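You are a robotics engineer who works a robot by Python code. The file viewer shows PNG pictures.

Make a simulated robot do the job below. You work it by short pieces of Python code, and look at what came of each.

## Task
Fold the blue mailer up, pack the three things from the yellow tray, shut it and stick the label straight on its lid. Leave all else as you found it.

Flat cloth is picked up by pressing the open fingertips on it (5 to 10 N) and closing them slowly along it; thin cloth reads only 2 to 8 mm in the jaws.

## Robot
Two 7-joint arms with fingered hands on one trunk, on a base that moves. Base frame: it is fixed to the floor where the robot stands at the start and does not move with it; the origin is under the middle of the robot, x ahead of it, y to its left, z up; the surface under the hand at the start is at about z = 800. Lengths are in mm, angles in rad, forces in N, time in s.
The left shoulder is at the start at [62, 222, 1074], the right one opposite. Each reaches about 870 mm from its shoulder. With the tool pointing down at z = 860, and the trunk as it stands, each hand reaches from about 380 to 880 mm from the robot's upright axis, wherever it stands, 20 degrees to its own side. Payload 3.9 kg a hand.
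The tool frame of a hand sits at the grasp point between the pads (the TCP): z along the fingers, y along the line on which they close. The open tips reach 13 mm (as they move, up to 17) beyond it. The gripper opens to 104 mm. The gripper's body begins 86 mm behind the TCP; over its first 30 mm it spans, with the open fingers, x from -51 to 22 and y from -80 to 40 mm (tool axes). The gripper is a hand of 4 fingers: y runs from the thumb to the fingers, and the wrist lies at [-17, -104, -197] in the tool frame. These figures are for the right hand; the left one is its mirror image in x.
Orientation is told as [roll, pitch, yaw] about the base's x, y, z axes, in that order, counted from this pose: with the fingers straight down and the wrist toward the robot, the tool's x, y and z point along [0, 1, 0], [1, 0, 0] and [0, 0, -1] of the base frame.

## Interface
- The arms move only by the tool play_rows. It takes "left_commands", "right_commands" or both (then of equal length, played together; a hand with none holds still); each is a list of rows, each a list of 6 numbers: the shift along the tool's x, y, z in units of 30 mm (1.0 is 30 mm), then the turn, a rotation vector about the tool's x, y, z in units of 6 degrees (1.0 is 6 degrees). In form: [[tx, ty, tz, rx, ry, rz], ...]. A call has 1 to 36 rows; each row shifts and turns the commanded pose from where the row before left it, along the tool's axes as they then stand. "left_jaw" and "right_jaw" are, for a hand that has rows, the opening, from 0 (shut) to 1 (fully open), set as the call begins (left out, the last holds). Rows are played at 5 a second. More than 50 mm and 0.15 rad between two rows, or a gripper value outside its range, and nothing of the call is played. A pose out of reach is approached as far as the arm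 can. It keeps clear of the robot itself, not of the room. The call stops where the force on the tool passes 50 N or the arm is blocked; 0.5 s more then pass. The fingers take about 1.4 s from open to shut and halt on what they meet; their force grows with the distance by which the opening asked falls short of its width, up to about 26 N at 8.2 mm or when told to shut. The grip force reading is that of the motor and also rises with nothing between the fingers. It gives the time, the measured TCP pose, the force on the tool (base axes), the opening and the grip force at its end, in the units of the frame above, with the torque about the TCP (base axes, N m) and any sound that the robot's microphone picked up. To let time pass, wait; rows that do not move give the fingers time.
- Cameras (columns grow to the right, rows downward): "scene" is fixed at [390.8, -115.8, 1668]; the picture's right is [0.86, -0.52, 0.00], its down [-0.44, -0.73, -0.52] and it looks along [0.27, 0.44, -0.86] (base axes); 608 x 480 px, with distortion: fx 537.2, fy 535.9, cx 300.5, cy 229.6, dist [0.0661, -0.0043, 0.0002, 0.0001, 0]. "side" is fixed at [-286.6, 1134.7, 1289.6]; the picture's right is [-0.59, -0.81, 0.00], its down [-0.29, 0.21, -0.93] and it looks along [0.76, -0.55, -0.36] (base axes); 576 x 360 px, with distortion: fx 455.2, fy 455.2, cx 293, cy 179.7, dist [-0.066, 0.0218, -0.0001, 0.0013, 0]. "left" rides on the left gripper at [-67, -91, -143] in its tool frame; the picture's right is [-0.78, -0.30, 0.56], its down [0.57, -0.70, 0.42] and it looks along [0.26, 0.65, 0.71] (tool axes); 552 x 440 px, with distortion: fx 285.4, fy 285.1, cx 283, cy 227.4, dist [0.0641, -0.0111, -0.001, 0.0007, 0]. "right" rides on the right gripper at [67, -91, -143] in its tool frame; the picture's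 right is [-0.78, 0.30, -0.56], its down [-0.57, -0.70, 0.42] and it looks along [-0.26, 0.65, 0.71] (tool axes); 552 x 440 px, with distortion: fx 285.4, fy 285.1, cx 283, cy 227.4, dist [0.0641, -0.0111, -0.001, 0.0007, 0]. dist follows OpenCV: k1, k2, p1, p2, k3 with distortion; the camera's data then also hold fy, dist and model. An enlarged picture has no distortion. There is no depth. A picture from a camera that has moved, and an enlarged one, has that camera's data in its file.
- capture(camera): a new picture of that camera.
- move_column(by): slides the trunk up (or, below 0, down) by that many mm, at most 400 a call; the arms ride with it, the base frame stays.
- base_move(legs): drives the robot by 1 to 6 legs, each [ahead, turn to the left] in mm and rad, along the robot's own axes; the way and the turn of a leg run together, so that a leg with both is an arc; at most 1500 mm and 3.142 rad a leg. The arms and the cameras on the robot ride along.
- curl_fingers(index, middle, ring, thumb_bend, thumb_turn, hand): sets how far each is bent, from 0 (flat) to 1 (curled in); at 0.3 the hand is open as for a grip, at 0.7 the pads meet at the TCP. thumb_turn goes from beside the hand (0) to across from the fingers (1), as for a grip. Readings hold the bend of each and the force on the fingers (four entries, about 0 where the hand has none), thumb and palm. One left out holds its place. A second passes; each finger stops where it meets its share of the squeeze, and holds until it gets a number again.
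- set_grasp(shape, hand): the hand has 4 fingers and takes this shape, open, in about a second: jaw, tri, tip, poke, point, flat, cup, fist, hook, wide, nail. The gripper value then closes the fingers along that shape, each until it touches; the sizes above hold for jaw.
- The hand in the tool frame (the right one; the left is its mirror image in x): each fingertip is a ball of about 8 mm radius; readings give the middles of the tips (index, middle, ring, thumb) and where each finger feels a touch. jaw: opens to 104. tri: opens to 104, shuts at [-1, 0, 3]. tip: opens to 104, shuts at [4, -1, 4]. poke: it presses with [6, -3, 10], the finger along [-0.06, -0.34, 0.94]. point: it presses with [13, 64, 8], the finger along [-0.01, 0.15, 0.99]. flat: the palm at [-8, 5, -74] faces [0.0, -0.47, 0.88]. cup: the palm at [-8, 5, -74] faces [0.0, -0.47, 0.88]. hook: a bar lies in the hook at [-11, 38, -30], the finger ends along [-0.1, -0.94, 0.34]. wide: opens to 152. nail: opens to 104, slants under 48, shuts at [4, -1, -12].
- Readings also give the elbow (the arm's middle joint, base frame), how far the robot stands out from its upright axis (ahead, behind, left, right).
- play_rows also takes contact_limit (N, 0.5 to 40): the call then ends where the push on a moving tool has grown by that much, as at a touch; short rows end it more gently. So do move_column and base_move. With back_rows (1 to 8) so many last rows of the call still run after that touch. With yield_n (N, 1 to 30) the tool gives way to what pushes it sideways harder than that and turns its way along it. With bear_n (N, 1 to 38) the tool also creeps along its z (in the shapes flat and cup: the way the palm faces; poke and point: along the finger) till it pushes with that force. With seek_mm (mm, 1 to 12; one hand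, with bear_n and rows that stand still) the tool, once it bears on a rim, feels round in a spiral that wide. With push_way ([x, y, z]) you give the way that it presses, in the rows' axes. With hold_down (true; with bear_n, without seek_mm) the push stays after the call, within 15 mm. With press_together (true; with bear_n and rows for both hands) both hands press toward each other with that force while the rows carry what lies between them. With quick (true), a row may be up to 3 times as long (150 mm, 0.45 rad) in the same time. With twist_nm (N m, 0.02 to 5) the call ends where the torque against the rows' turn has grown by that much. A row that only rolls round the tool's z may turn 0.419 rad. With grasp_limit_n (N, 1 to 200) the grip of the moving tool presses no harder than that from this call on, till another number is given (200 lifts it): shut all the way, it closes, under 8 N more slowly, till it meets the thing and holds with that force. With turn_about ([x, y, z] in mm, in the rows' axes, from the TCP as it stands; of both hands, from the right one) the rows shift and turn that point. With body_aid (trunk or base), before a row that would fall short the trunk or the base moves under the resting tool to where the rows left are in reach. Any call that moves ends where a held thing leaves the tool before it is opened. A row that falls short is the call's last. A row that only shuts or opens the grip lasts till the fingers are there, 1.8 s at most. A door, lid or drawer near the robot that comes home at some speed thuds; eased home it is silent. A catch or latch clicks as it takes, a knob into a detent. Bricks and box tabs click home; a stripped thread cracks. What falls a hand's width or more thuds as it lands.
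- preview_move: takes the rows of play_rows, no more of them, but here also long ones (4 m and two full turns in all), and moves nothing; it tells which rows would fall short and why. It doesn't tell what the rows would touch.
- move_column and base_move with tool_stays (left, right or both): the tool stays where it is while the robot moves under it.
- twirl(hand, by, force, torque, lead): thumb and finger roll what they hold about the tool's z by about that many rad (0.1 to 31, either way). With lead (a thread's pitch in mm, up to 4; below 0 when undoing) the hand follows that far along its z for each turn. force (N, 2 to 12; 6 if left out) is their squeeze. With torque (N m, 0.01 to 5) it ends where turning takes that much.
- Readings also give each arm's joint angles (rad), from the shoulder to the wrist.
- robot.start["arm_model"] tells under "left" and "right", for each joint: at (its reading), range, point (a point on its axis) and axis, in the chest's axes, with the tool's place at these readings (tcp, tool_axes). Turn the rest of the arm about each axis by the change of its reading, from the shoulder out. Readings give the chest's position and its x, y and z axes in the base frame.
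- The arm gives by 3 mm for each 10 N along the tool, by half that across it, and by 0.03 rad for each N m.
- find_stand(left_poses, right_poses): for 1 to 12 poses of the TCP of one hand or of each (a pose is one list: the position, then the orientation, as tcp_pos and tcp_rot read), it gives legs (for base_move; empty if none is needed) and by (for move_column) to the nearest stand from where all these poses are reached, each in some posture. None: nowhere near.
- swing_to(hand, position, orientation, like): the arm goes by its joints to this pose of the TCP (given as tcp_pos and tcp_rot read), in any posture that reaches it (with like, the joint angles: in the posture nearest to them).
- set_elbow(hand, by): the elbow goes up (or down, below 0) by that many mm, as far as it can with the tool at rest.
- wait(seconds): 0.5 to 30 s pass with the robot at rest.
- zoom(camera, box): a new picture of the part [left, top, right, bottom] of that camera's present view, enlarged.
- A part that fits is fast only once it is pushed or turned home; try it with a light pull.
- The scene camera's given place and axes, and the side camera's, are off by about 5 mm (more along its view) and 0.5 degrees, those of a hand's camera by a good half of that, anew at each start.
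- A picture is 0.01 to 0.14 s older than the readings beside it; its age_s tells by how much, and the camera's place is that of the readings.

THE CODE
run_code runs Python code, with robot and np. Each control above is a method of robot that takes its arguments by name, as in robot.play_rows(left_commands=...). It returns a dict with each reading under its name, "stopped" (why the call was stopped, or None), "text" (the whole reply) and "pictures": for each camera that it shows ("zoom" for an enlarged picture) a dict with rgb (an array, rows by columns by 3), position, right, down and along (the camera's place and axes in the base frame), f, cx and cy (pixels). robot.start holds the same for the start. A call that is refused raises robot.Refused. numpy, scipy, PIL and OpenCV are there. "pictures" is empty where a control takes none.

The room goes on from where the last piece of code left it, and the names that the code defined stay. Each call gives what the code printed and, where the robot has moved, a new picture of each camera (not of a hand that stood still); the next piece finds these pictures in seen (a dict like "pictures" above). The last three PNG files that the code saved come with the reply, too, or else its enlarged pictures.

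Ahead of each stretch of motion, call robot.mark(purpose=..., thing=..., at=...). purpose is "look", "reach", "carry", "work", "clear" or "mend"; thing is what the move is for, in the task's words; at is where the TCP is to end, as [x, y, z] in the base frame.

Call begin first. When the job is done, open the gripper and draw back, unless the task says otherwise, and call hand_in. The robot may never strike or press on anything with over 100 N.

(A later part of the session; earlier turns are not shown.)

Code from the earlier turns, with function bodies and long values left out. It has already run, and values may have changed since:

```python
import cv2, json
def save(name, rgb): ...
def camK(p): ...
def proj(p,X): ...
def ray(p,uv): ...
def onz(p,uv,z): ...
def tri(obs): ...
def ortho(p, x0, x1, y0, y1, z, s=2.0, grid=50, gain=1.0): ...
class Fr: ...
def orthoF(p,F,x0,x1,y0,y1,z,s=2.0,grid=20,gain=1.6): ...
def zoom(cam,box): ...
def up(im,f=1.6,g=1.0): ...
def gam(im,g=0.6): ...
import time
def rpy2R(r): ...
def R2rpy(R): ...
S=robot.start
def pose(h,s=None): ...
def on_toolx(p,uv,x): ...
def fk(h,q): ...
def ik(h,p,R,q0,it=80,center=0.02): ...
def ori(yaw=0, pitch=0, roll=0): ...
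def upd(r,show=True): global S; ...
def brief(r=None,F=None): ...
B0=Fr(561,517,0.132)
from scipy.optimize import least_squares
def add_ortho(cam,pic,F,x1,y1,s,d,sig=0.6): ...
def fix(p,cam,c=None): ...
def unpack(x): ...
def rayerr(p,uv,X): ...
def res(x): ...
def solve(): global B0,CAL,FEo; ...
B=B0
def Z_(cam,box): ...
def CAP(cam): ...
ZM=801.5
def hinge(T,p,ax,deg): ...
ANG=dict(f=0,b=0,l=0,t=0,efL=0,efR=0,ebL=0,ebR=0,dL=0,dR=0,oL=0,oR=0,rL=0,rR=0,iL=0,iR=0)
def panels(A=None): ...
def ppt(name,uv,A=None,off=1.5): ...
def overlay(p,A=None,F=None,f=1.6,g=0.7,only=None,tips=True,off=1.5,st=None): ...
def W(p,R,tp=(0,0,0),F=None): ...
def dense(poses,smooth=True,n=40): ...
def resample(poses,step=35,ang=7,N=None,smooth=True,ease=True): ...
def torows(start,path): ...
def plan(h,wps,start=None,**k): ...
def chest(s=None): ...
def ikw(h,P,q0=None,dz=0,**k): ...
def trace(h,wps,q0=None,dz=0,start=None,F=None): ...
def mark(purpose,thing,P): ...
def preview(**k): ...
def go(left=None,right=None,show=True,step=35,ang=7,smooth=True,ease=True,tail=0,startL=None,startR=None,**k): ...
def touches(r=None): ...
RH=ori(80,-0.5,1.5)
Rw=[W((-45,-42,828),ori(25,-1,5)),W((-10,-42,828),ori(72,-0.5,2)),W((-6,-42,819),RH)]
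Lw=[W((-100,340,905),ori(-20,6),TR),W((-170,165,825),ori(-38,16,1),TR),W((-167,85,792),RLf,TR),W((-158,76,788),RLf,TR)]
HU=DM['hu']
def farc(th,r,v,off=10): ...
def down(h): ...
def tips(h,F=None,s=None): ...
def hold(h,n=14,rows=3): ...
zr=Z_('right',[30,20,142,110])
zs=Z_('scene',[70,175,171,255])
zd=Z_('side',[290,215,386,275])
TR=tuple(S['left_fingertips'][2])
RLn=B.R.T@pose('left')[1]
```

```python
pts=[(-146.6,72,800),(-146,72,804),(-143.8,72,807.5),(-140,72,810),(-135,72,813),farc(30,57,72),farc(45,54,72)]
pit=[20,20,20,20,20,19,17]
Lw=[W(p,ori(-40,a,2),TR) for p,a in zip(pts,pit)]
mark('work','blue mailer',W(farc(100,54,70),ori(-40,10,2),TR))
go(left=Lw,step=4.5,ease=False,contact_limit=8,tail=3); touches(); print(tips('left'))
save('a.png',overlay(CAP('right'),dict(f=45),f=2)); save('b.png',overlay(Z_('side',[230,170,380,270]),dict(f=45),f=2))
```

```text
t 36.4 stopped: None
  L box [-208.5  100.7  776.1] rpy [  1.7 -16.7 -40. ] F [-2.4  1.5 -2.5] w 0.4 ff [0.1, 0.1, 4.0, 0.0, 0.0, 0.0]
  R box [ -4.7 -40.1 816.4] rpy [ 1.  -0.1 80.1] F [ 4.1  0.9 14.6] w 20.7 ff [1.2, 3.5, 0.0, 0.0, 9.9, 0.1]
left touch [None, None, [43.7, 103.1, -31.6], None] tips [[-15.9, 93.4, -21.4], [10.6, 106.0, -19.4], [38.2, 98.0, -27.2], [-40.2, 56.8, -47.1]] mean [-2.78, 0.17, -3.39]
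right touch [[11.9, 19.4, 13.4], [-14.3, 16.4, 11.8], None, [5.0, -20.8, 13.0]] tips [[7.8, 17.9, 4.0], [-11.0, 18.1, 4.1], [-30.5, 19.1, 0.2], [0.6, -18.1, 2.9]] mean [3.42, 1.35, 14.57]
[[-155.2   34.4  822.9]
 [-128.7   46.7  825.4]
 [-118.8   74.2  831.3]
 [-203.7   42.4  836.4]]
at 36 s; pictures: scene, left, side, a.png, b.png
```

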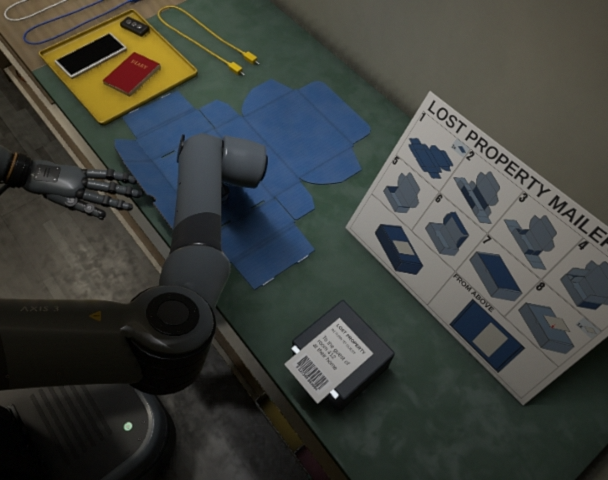

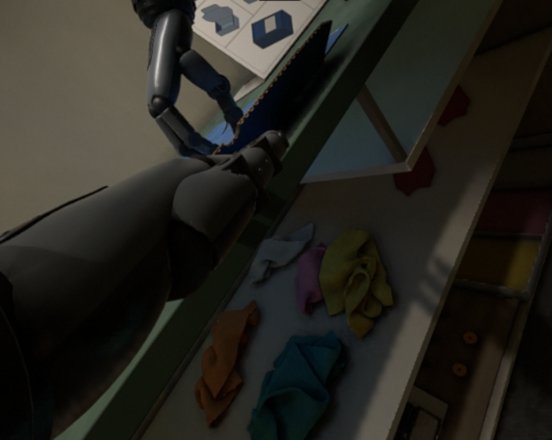

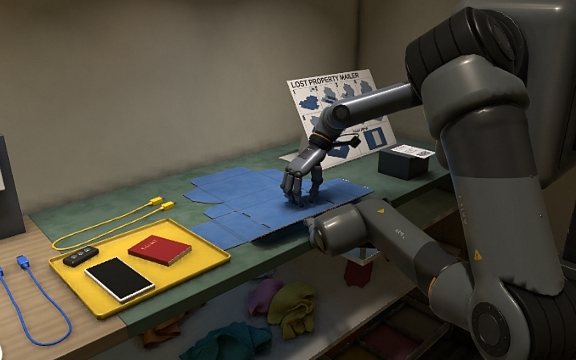

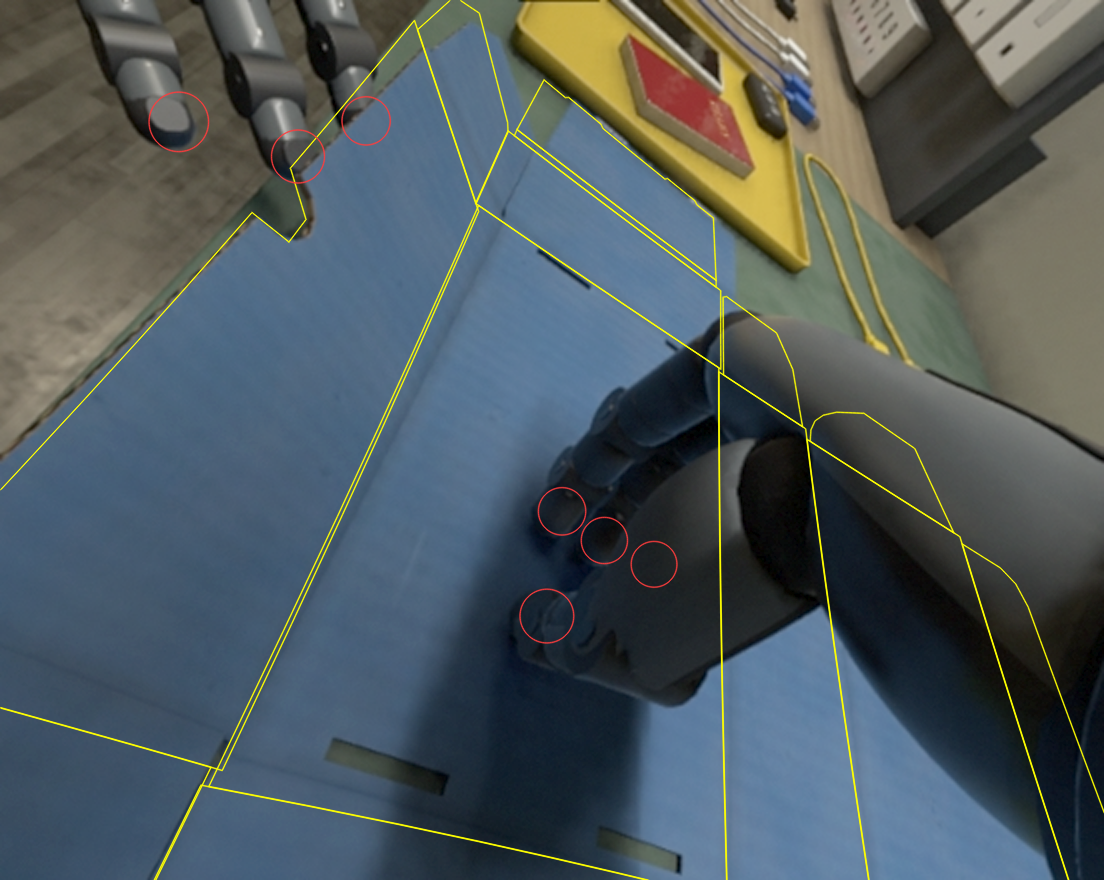

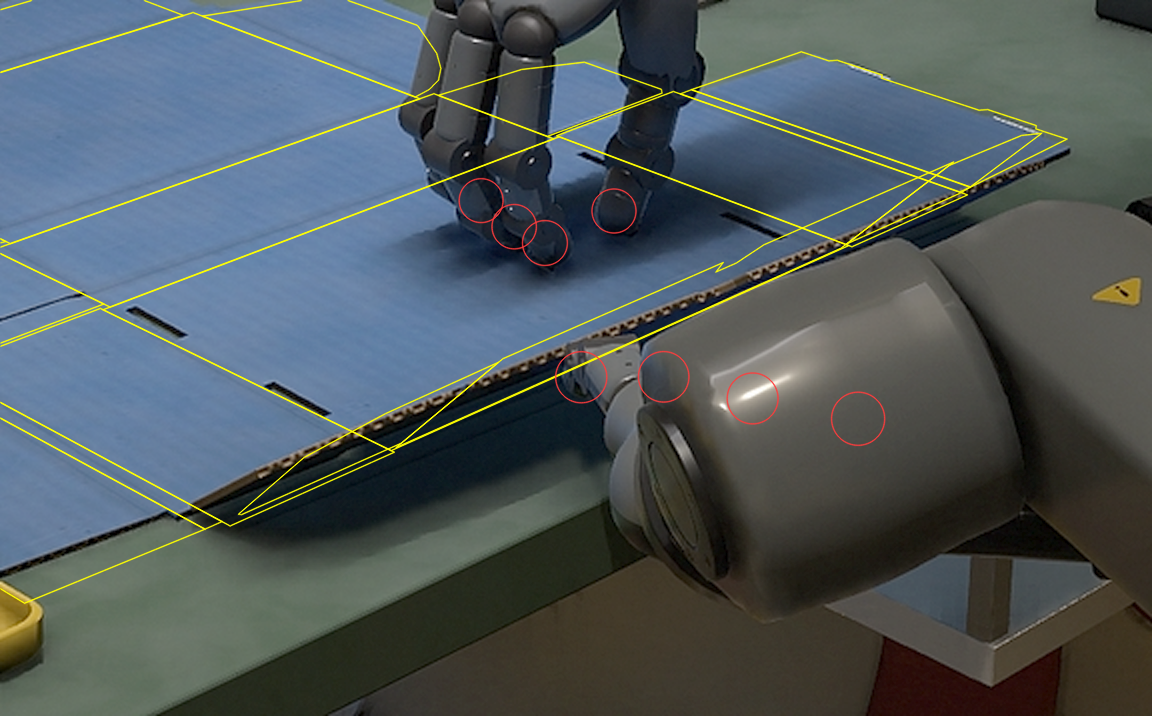

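```python
from scipy.optimize import minimize
def masks(p):
    im=np.asarray(p['rgb']).astype(np.float32); im=cv2.GaussianBlur(im,(0,0),0.7); r,g,b=im[...,0],im[...,1],im[...,2]
    blue=(b>1.45*r+3)&(b>1.18*g+2)
    green=(g>1.07*r+1)&(g>1.02*b+1)&(g>25)&(g<1.7*r)
    return blue,green
def silh(p,F,A,ss=2):
    h,w=p['rgb'].shape[:2]; m=np.zeros((h,w),np.uint8)
    for n,(T,pl) in panels(A).items():
        for off in(1.3,-1.3):
            X=F.w(np.c_[np.array(pl,float),np.full(len(pl),ZM+off)]@T[:3,:3].T+T[:3,3])
            if 'dist' in p and p['dist'] is not None: X=np.concatenate([np.linspace(X[i],X[(i+1)%len(X)],4,endpoint=False) for i in range(len(X))])
            uv=proj(p,X); 
            if (uv<-5000).any(): uv=uv[(uv>-5000).all(1)]
            if len(uv)>2: cv2.fillPoly(m,[np.round(uv*16).astype(np.int32)],255,cv2.LINE_AA,4)
    return m.astype(np.float32)/255
def sfit(pics,keys=(),A=None,F=None,posefit=True,step=4):
    A=dict(A if A is not None else ANG); F=F or B; M=[masks(p) for p in pics]
    def un(x):
        G=Fr(*(F.w([x[0],x[1],0])[:2]),F.th+x[2]*0.006) if posefit else F
        a=dict(A); a.update({k:A.get(k,0)+x[3*posefit+i] for i,k in enumerate(keys)}); return G,a
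    def cost(x):
        G,a=un(x); c=0
        for p,(bl,gr) in zip(pics,M):
            s=silh(p,G,a); c+=s[gr].sum()+(1-s[bl]).sum()
        return c
    n=3*posefit+len(keys); x=np.zeros(n)
    for st in(step,1.2):
        x=minimize(cost,x,method='Nelder-Mead',options=dict(initial_simplex=np.vstack([x,x+st*np.eye(n)]),xatol=0.08,fatol=1,maxfev=110*n)).x
    G,a=un(x); print('pose in B0',np.round(B0.l(G.o)[:2],1),'%.2f deg'%np.degrees(G.th-B0.th),{k:round(a[k],1) for k in keys},'cost %.0f -> %.0f'%(cost(np.zeros(n)),cost(x)))
    return G,a
def pfit(obs,keys=(),A=None,F=None,posefit=True):
    "obs: (pic, uv, panel, (u,v), off)"
    A=dict(A if A is not None else ANG); F=F or B
    def un(x):
        G=Fr(*(F.w([x[0],x[1],0])[:2]),F.th+x[2]*0.006) if posefit else F
        a=dict(A); a.update({k:A.get(k,0)+x[3*posefit+i] for i,k in enumerate(keys)}); return G,a
    def rs(x):
        G,a=un(x); return np.concatenate([rayerr(p,uv,G.w(ppt(n,q,a,off))) for p,uv,n,q,off in obs]+[x*0.002])
    s=least_squares(rs,np.zeros(3*posefit+len(keys))); G,a=un(s.x)
    print('pose in B0',np.round(B0.l(G.o)[:2],1),'%.2f deg'%np.degrees(G.th-B0.th),{k:round(a[k],1) for k in keys},'res',np.round(np.linalg.norm(s.fun[:3*len(obs)].reshape(-1,3),axis=1),1))
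    return G,a
zs=Z_('scene',[90,60,390,297]); zd=Z_('side',[170,150,400,290])
t=time.time(); B,ANG=sfit([zs,zd],['f'],dict(ANG,f=40)); print(time.time()-t)
save('a.png',overlay(zs,f=1.8)); save('b.png',overlay(CAP('right'),f=2)); print(tips('left'),tips('right'))
```

```text
pose in B0 [7.9 3.5] -3.09 deg {'f': np.float64(37.6)} cost 15378 -> 4935
1.5084125995635986
[[-164.6   22.1  822.9]
 [-138.7   35.8  825.4]
 [-130.3   63.8  831.3]
 [-213.4   27.4  836.4]] [[-15.9 -25.5 812.6]
 [  2.7 -27.5 812.1]
 [ 22.3 -28.8 815.7]
 [-13.1 -62.1 813.5]]
at 36 s; pictures: a.png, b.png
```

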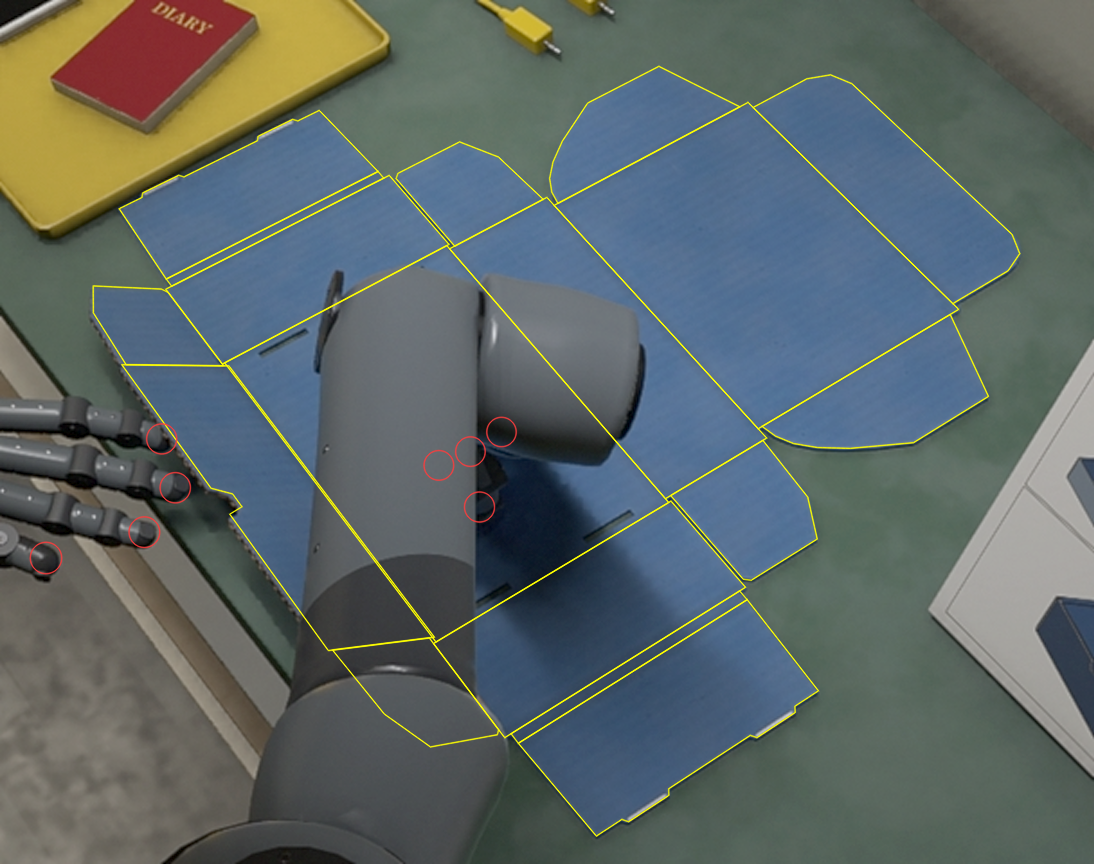

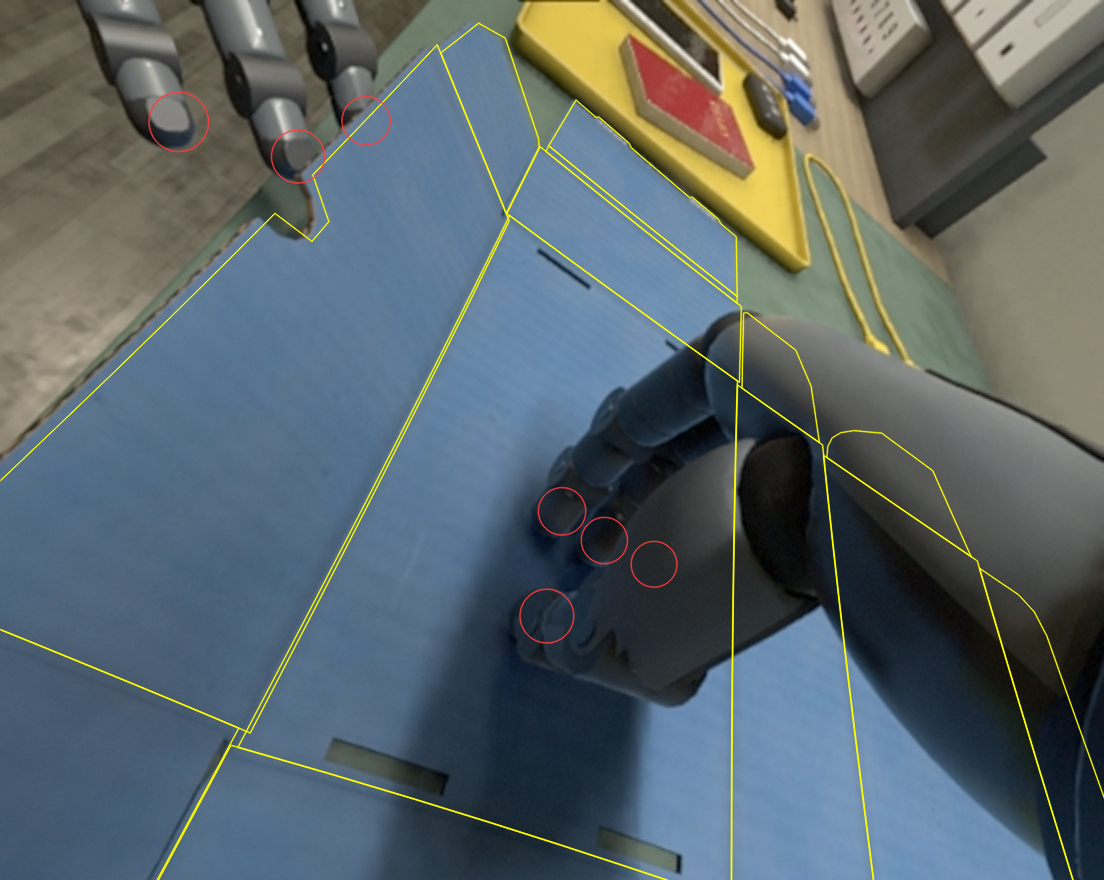

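```python
mark('work','blue mailer',W(farc(100,56,-15),ori(-40,10,2),TR))
hold('right',23)
TR=(38.5,97.5,-26)
Lw=[W(farc(th,r,v,10.5),ori(-38,a,2),TR) for th,r,v,a in [(44,59,52,17),(52,57,25,16),(60,56,-2,15),(68,55,-18,14)]]
go(left=Lw,step=9,ease=False,tail=3); touches()
zs=Z_('scene',[90,60,390,297]); zd=Z_('side',[170,150,400,290])
B,ANG=sfit([zs,zd],['f'],dict(ANG,f=66)); print(tips('left'))
save('a.png',overlay(zs,f=1.8)); save('b.png',overlay(CAP('right'),f=2))
```

```text
t 37.5 stopped: None
  L box [-221.3   83.8  777.4] rpy [  1.8 -16.9 -37.3] F [-2.6 -1.2 -3.1] w 0.4 ff [0.0, 0.1, 2.9, 0.1, 0.0, 0.0]
  R box [-10.2 -42.5 815.7] rpy [ 0.9  0.2 83.2] F [ 3.   3.4 22.3] w 20.7 ff [3.4, 1.4, 0.0, 0.0, 17.0, 0.1]
t 40.4 stopped: None
  L box [-197.4    7.2  801. ] rpy [  2.1 -14.1 -37.6] F [-3.8  2.3 -1.8] w 0.4 ff [0.0, 0.1, 4.2, 0.0, 0.0, 0.1]
  R box [-10.7 -41.2 815.2] rpy [ 0.7  0.  83.3] F [ 1.3  1.8 24. ] w 21.7 ff [0.0, 6.1, 0.0, 0.0, 17.2, 0.0]
left touch [None, None, [44.3, 104.9, -22.9], None] tips [[-15.9, 93.4, -21.4], [10.6, 106.0, -19.4], [38.7, 97.3, -23.6], [-40.2, 56.8, -47.1]] mean [-4.11, 1.2, -1.61]
right touch [None, [-14.2, 16.0, 13.0], None, [3.6, -23.2, 13.0]] tips [[8.2, 17.9, 3.6], [-10.6, 18.6, 4.7], [-30.5, 19.1, 0.2], [-0.1, -20.2, 3.0]] mean [1.16, 2.04, 22.82]
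pose in B0 [8.  3.6] -3.14 deg {'f': np.float64(66.7)} cost 3056 -> 3044
[[-139.9  -58.4  843.9]
 [-113.8  -45.   846. ]
 [-104.5  -16.9  848.9]
 [-188.2  -53.1  859.1]]
at 40 s; pictures: scene, left, side, a.png, b.png
```

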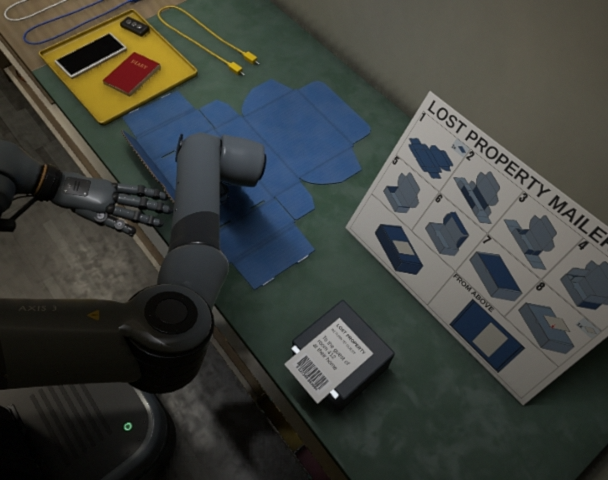

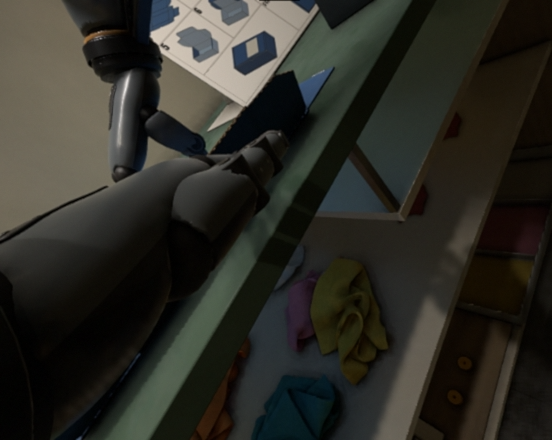

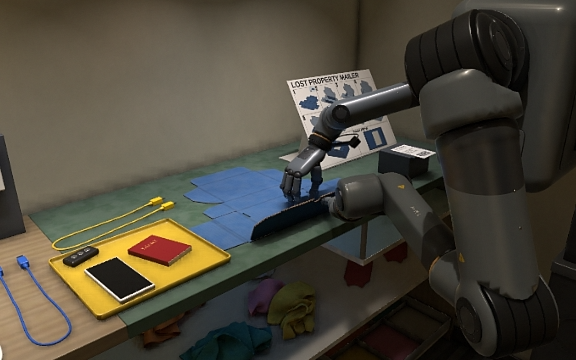

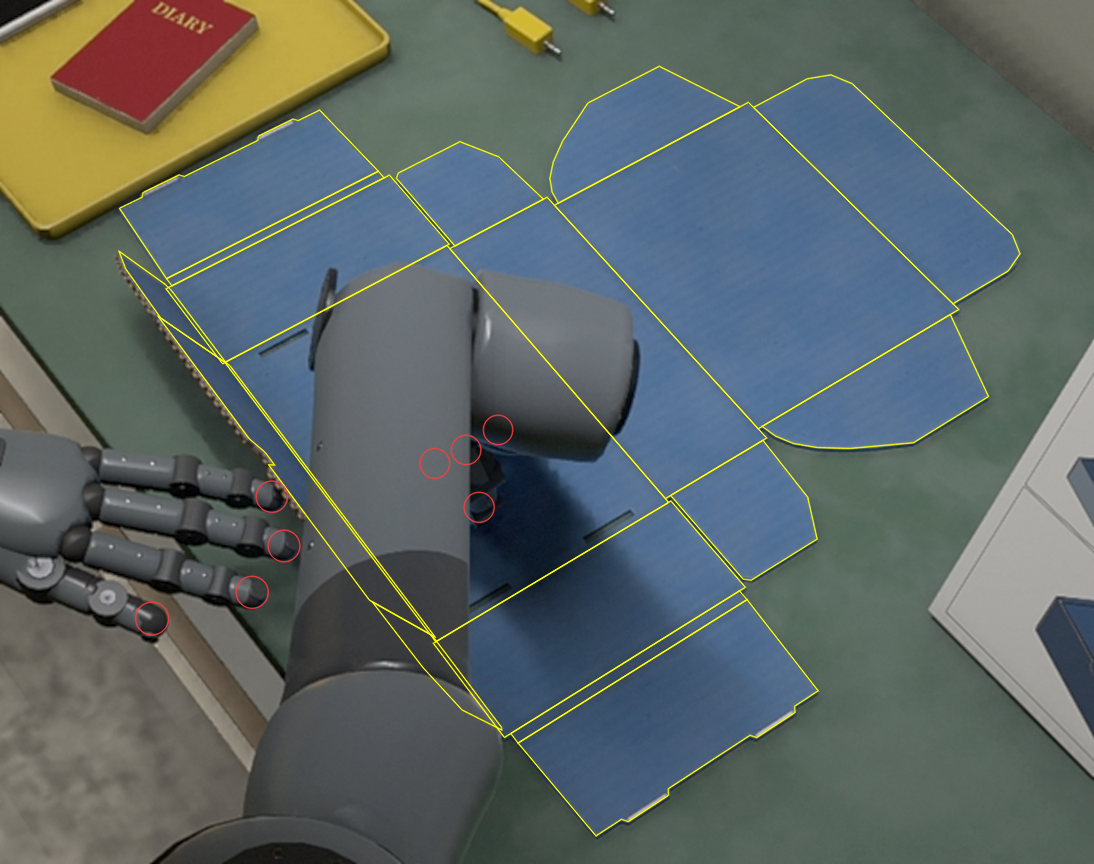

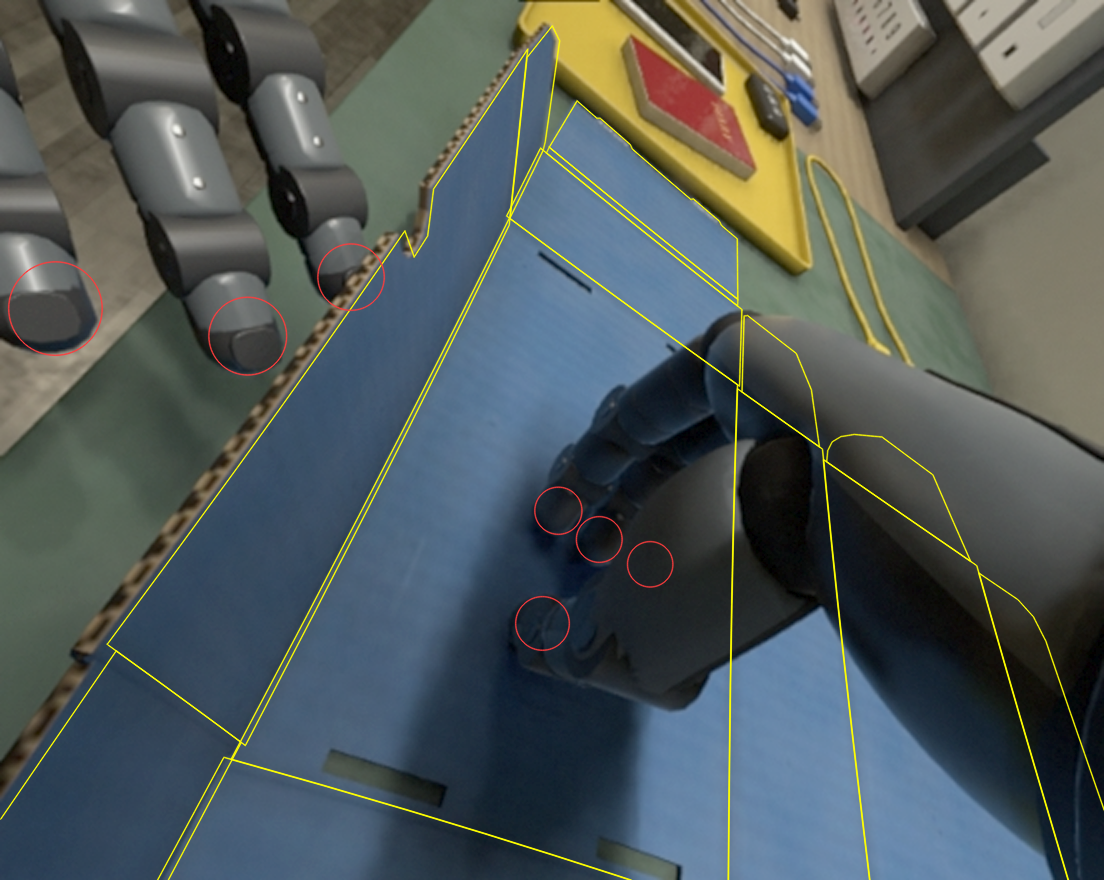

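```python
TR=(38.7,97.3,-23.6)
Lw=[W(farc(th,r,v,10.7),ori(-38,a,2),TR) for th,r,v,a in [(80,55,-20,14),(90,55,-21,14),(100,55,-22,14),(110,55,-22,14)]]
go(left=Lw,step=8,ease=False,tail=2); touches()
def look(keys,A,posefit=True,save_=True):
    global B,ANG,zs,zd
    zs=Z_('scene',[90,50,400,295]); zd=Z_('side',[150,100,420,290])
    B,ANG=sfit([zs,zd],keys,A,posefit=posefit); print(tips('left'))
    if save_: save('a.png',overlay(zs,f=1.8)); save('b.png',overlay(CAP('right'),f=2)); save('c.png',overlay(zd,f=1.8))
look(['f'],dict(ANG,f=108),save_=False)
Lw=[W(farc(th,55,-22,10.7),ori(-38,14,2),TR) for th in (100,90,82)]
go(left=Lw,step=9,ease=False,tail=3); touches()
look(['f'],dict(ANG,f=85))
```

```text
t 42.4 stopped: None
  L box [-155.9   -0.1  810.6] rpy [  2.2 -14.6 -38.4] F [-2.3  1.  -0.5] w 0.4 ff [0.0, 0.0, 4.2, 0.1, 0.0, 0.1]
  R box [-10.9 -41.9 815. ] rpy [ 0.7  0.  83.3] F [ 1.4  1.6 23.3] w 22.9 ff [1.4, 4.1, 0.0, 0.0, 17.4, 0.0]
left touch [None, None, [43.5, 105.4, -24.3], None] tips [[-15.9, 93.4, -21.4], [10.6, 106.0, -19.4], [38.7, 98.0, -24.1], [-40.2, 56.8, -47.1]] mean [-3.72, 0.67, -0.6]
right touch [[13.4, 18.8, 13.1], [-14.5, 15.4, 11.8], None, [3.8, -22.7, 12.5]] tips [[8.2, 17.9, 3.6], [-10.6, 18.6, 4.7], [-30.5, 19.1, 0.2], [-0.1, -20.2, 3.0]] mean [0.74, 1.49, 22.69]
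pose in B0 [8.1 3.9] -3.18 deg {'f': np.float64(110.6)} cost 4908 -> 4879
[[ -99.6  -66.4  854.2]
 [ -73.3  -53.3  856.4]
 [ -63.2  -25.7  860. ]
 [-147.9  -60.4  869. ]]
t 44.3 stopped: None
  L box [-186.2    3.3  805.6] rpy [  1.8 -13.9 -37.8] F [-3.   0.6  0. ] w 0.4 ff [0.1, 0.1, 1.9, 0.1, 0.1, 0.0]
  R box [-11.1 -41.4 814.8] rpy [ 1.  -0.4 83.3] F [ 1.1  1.4 23.5] w 18.8 ff [13.6, 0.9, 0.0, 0.0, 9.0, 0.0]
left touch [None, None, [43.1, 104.7, -22.0], None] tips [[-15.9, 93.4, -21.4], [10.6, 106.0, -19.4], [38.9, 96.9, -22.2], [-40.2, 56.8, -47.1]] mean [-1.9, -0.09, 0.24]
right touch [[10.4, 17.6, 13.2], [-15.3, 14.2, 12.2], None, [4.3, -18.5, 11.9]] tips [[8.1, 17.1, 3.0], [-10.9, 15.3, 4.1], [-30.5, 19.1, 0.2], [0.2, -15.2, 2.4]] mean [0.49, 1.2, 23.57]
pose in B0 [8.1 3.9] -3.18 deg {'f': np.float64(87.3)} cost 4836 -> 4835
[[-128.6  -62.3  848.3]
 [-102.5  -48.9  850.2]
 [ -92.9  -20.7  851.6]
 [-176.8  -56.7  863.7]]
at 44 s; pictures: scene, left, side, a.png, b.png, c.png
```

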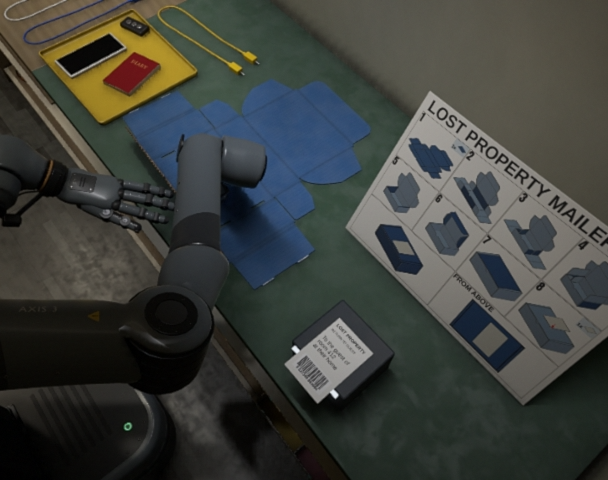

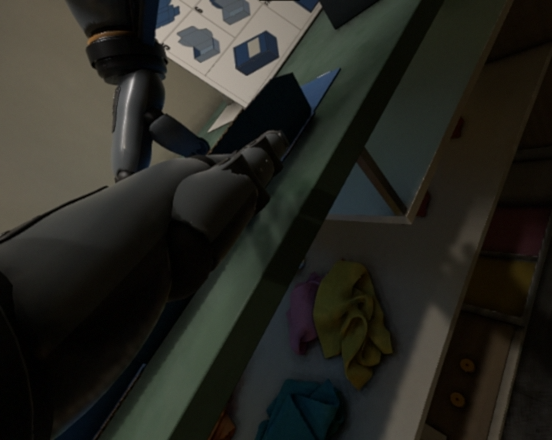

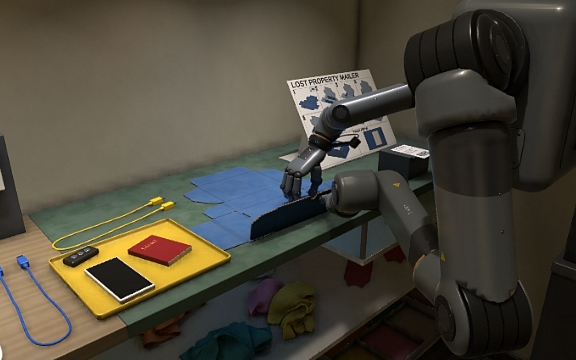

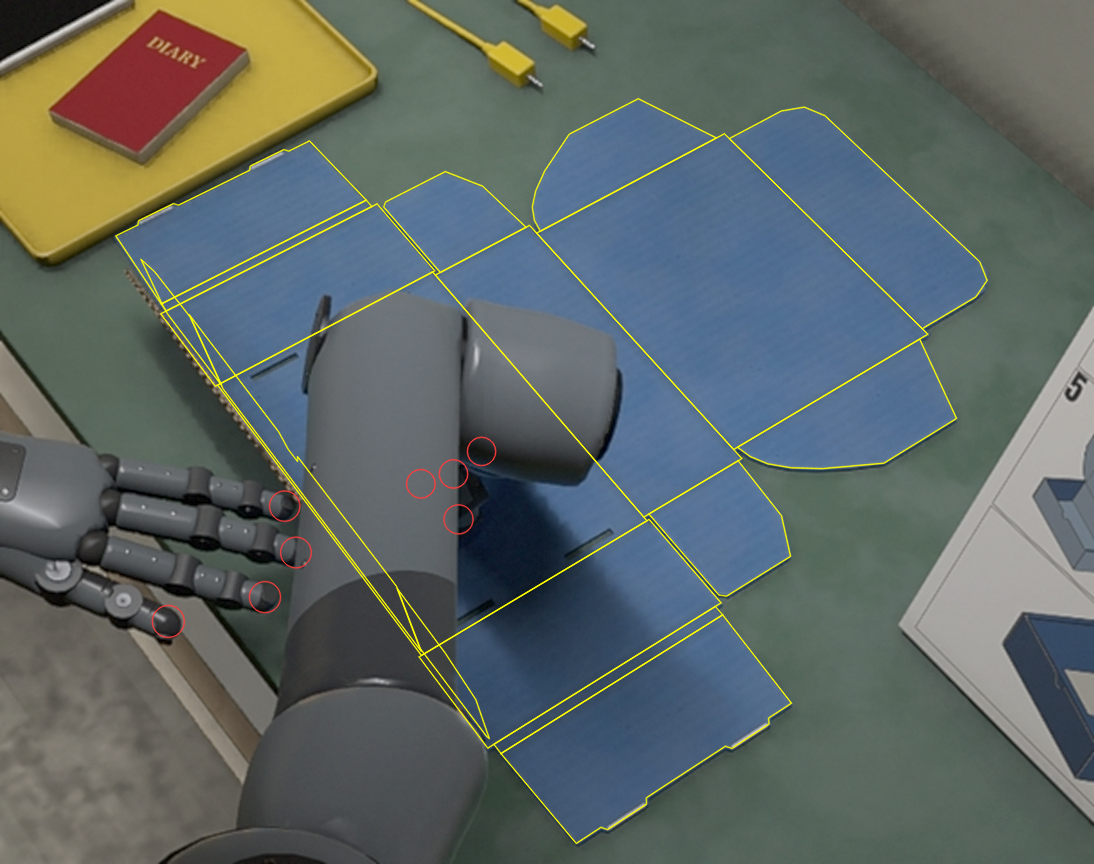

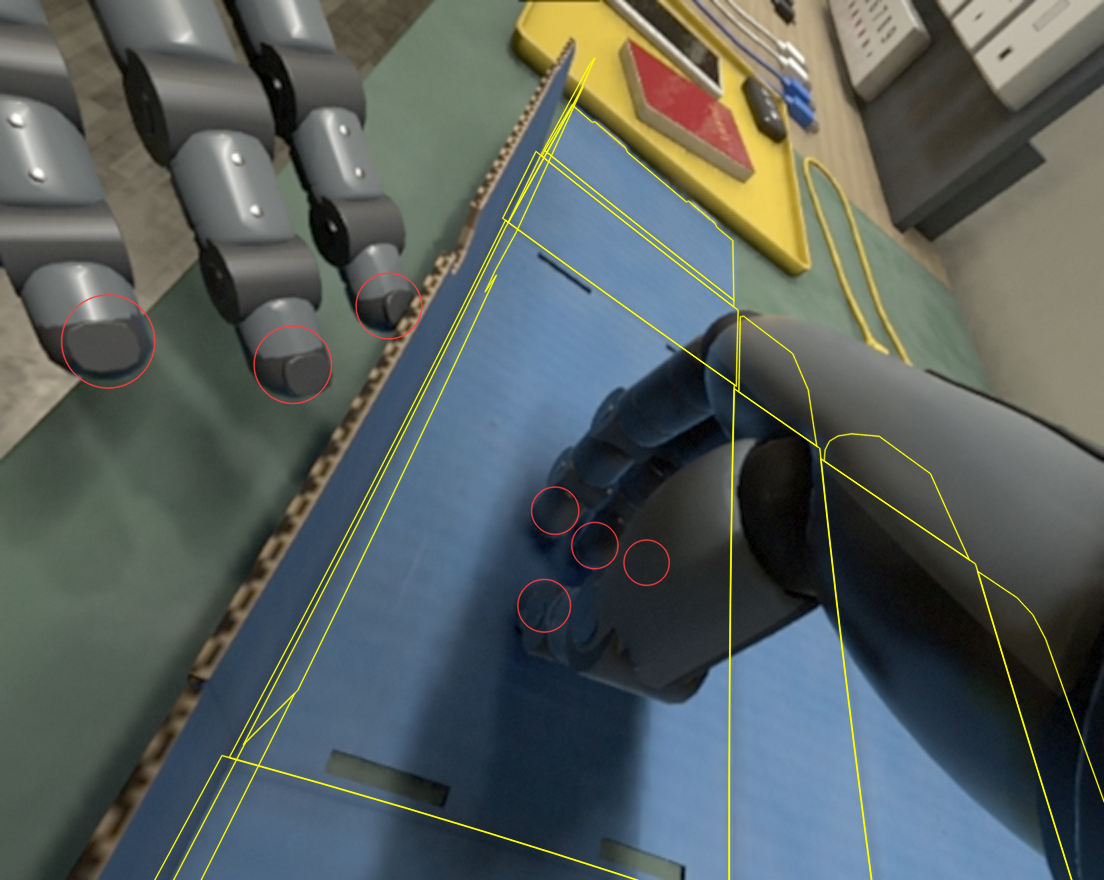

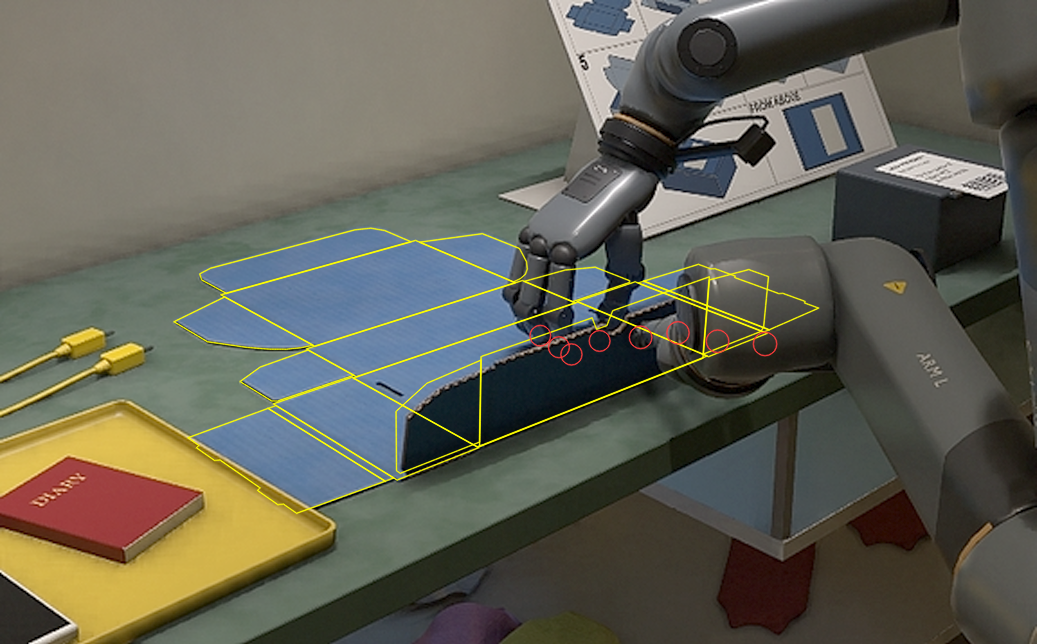

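```python
def wallang(h='left',i=2,side=-1,off=9.5):
    t=tips(h)[i]; du=(t[0]-side*HU)*side; dz=t[2]-ZM; R=np.hypot(du,dz)
    return np.degrees(np.arctan2(dz,du)+np.arcsin(off/R)),np.sqrt(R*R-off*off)
mark('clear','blue mailer',W(farc(56,55,-22,10.7),ori(-38,14,2),TR))
for th in (70,58):
    go(left=[W(farc(th+5,55,-22,10.7),ori(-38,14,2),TR),W(farc(th,55,-22,10.7),ori(-38,14,2),TR)],step=9,ease=False,tail=2,show=False)
    print(wallang(),S['left_finger forces'],S['left_mean force'])
    if S['left_finger forces'][2]<0.25: break
pr=CAP('right'); save('b.png',overlay(pr,dict(f=65),f=2)); 
zs=Z_('scene',[90,110,220,213]); save('a.png',overlay(zs,dict(f=65),f=1.8))
```

```text
(np.float64(71.99754382940466), np.float64(51.98086186280486)) [0.0, 0.0, 1.0, 0.0, 0.0, 0.0] [-1.27, -0.1, -0.24]
(np.float64(56.875751857258344), np.float64(54.79644149030121)) [0.1, 0.1, 0.1, 0.0, 0.0, 0.0] [-0.37, -0.18, -0.23]
at 47 s; pictures: scene, left, side, b.png, a.png
```

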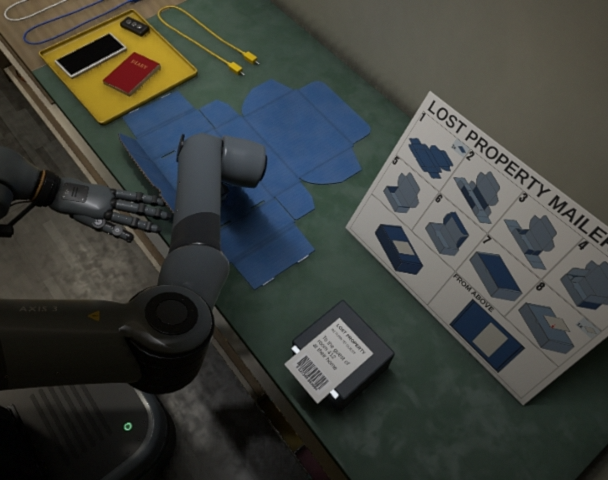

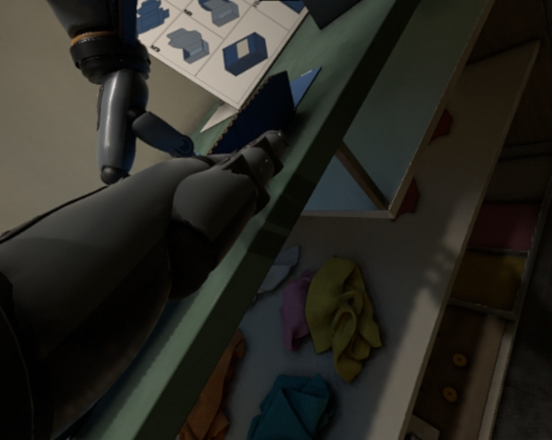

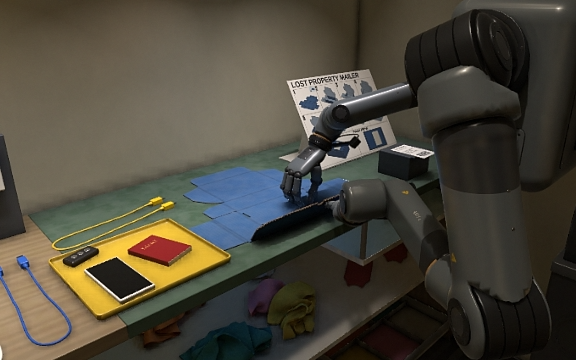

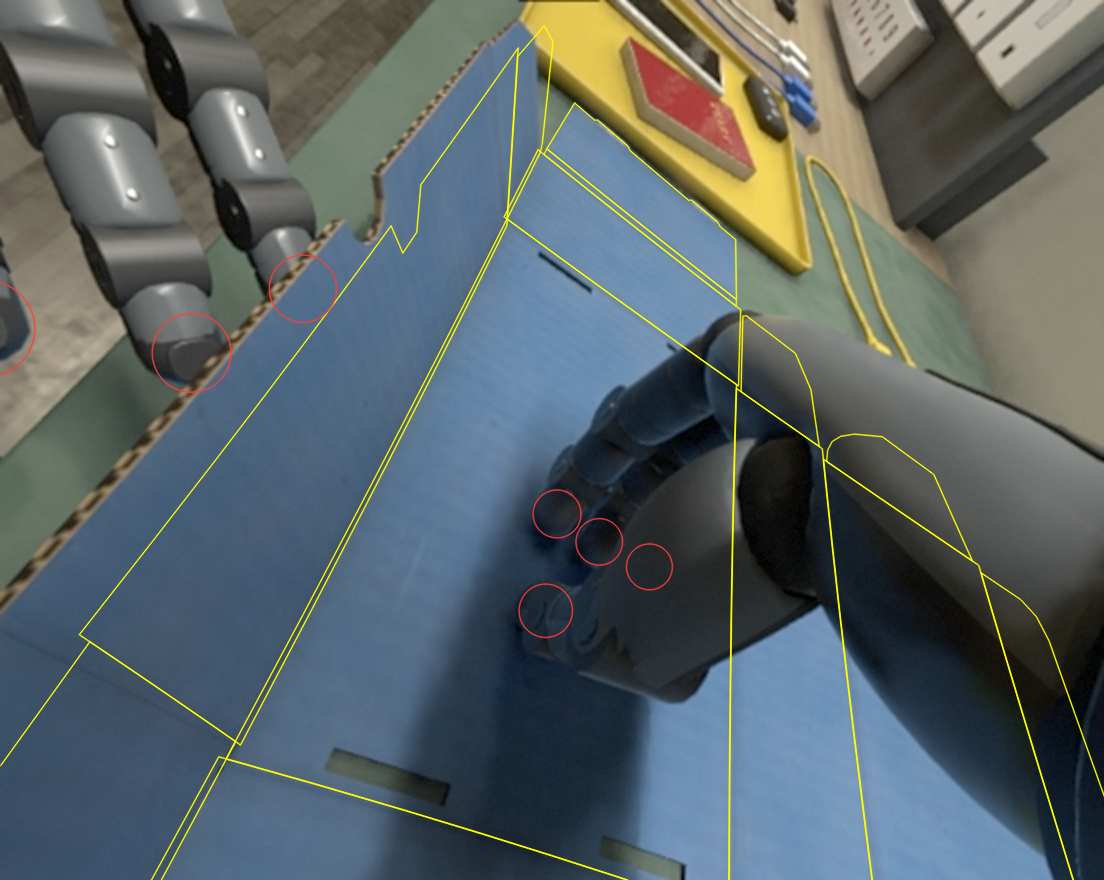

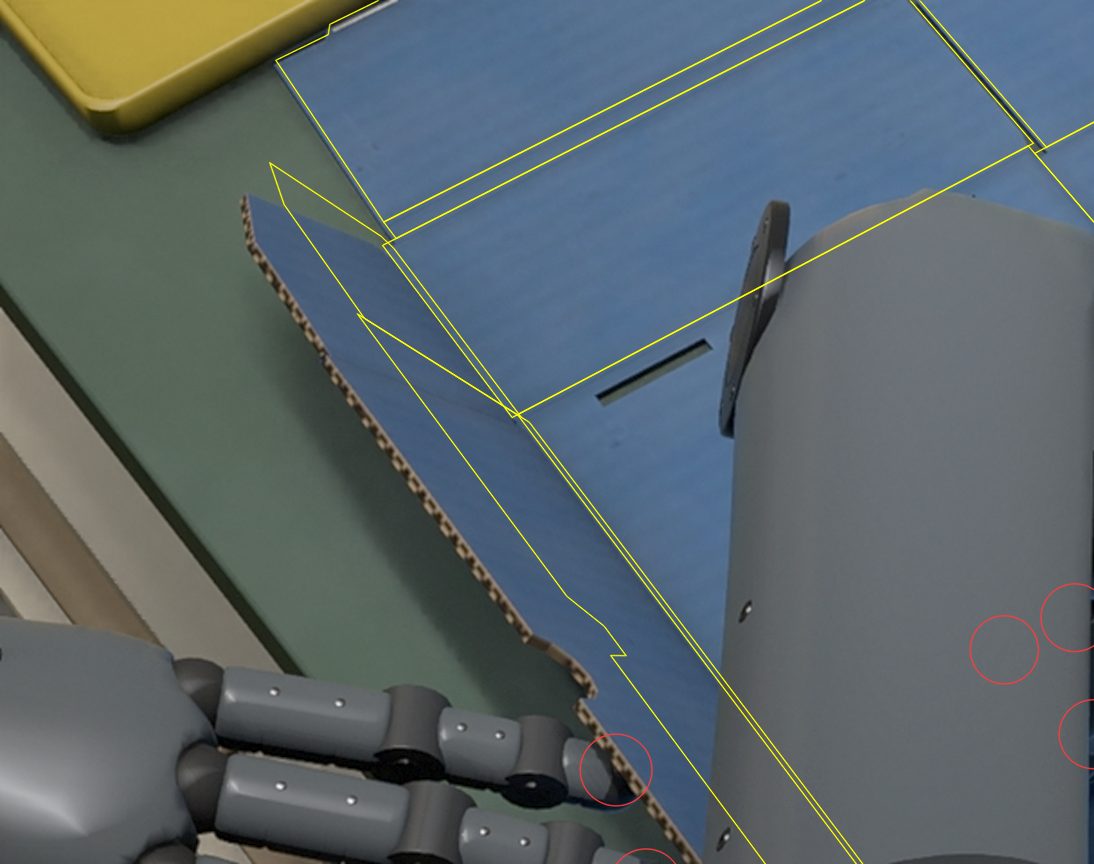

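```python
zs=Z_('scene',[40,150,200,276]); zd=Z_('side',[270,110,420,250]); pr=CAP('right'); zl=Z_('left',[60,0,260,200])
save('a.png',overlay(zs,f=2,only=[])); save('b.png',overlay(zd,f=2.6,only=[])); save('c.png',overlay(zl,f=2,only=[]))
print(S['left_fingertips'],S['right_fingertips'],zd['rgb'].shape)
```

```text
[[-16.3, 94.5, -22.0], [10.6, 106.0, -19.4], [38.5, 96.8, -24.4], [-40.2, 56.8, -47.1]] [[8.1, 17.1, 3.0], [-10.4, 17.9, 3.4], [-30.5, 19.1, 0.2], [0.2, -15.2, 2.4]] (358, 576, 3)
at 47 s; pictures: a.png, b.png, c.png
```

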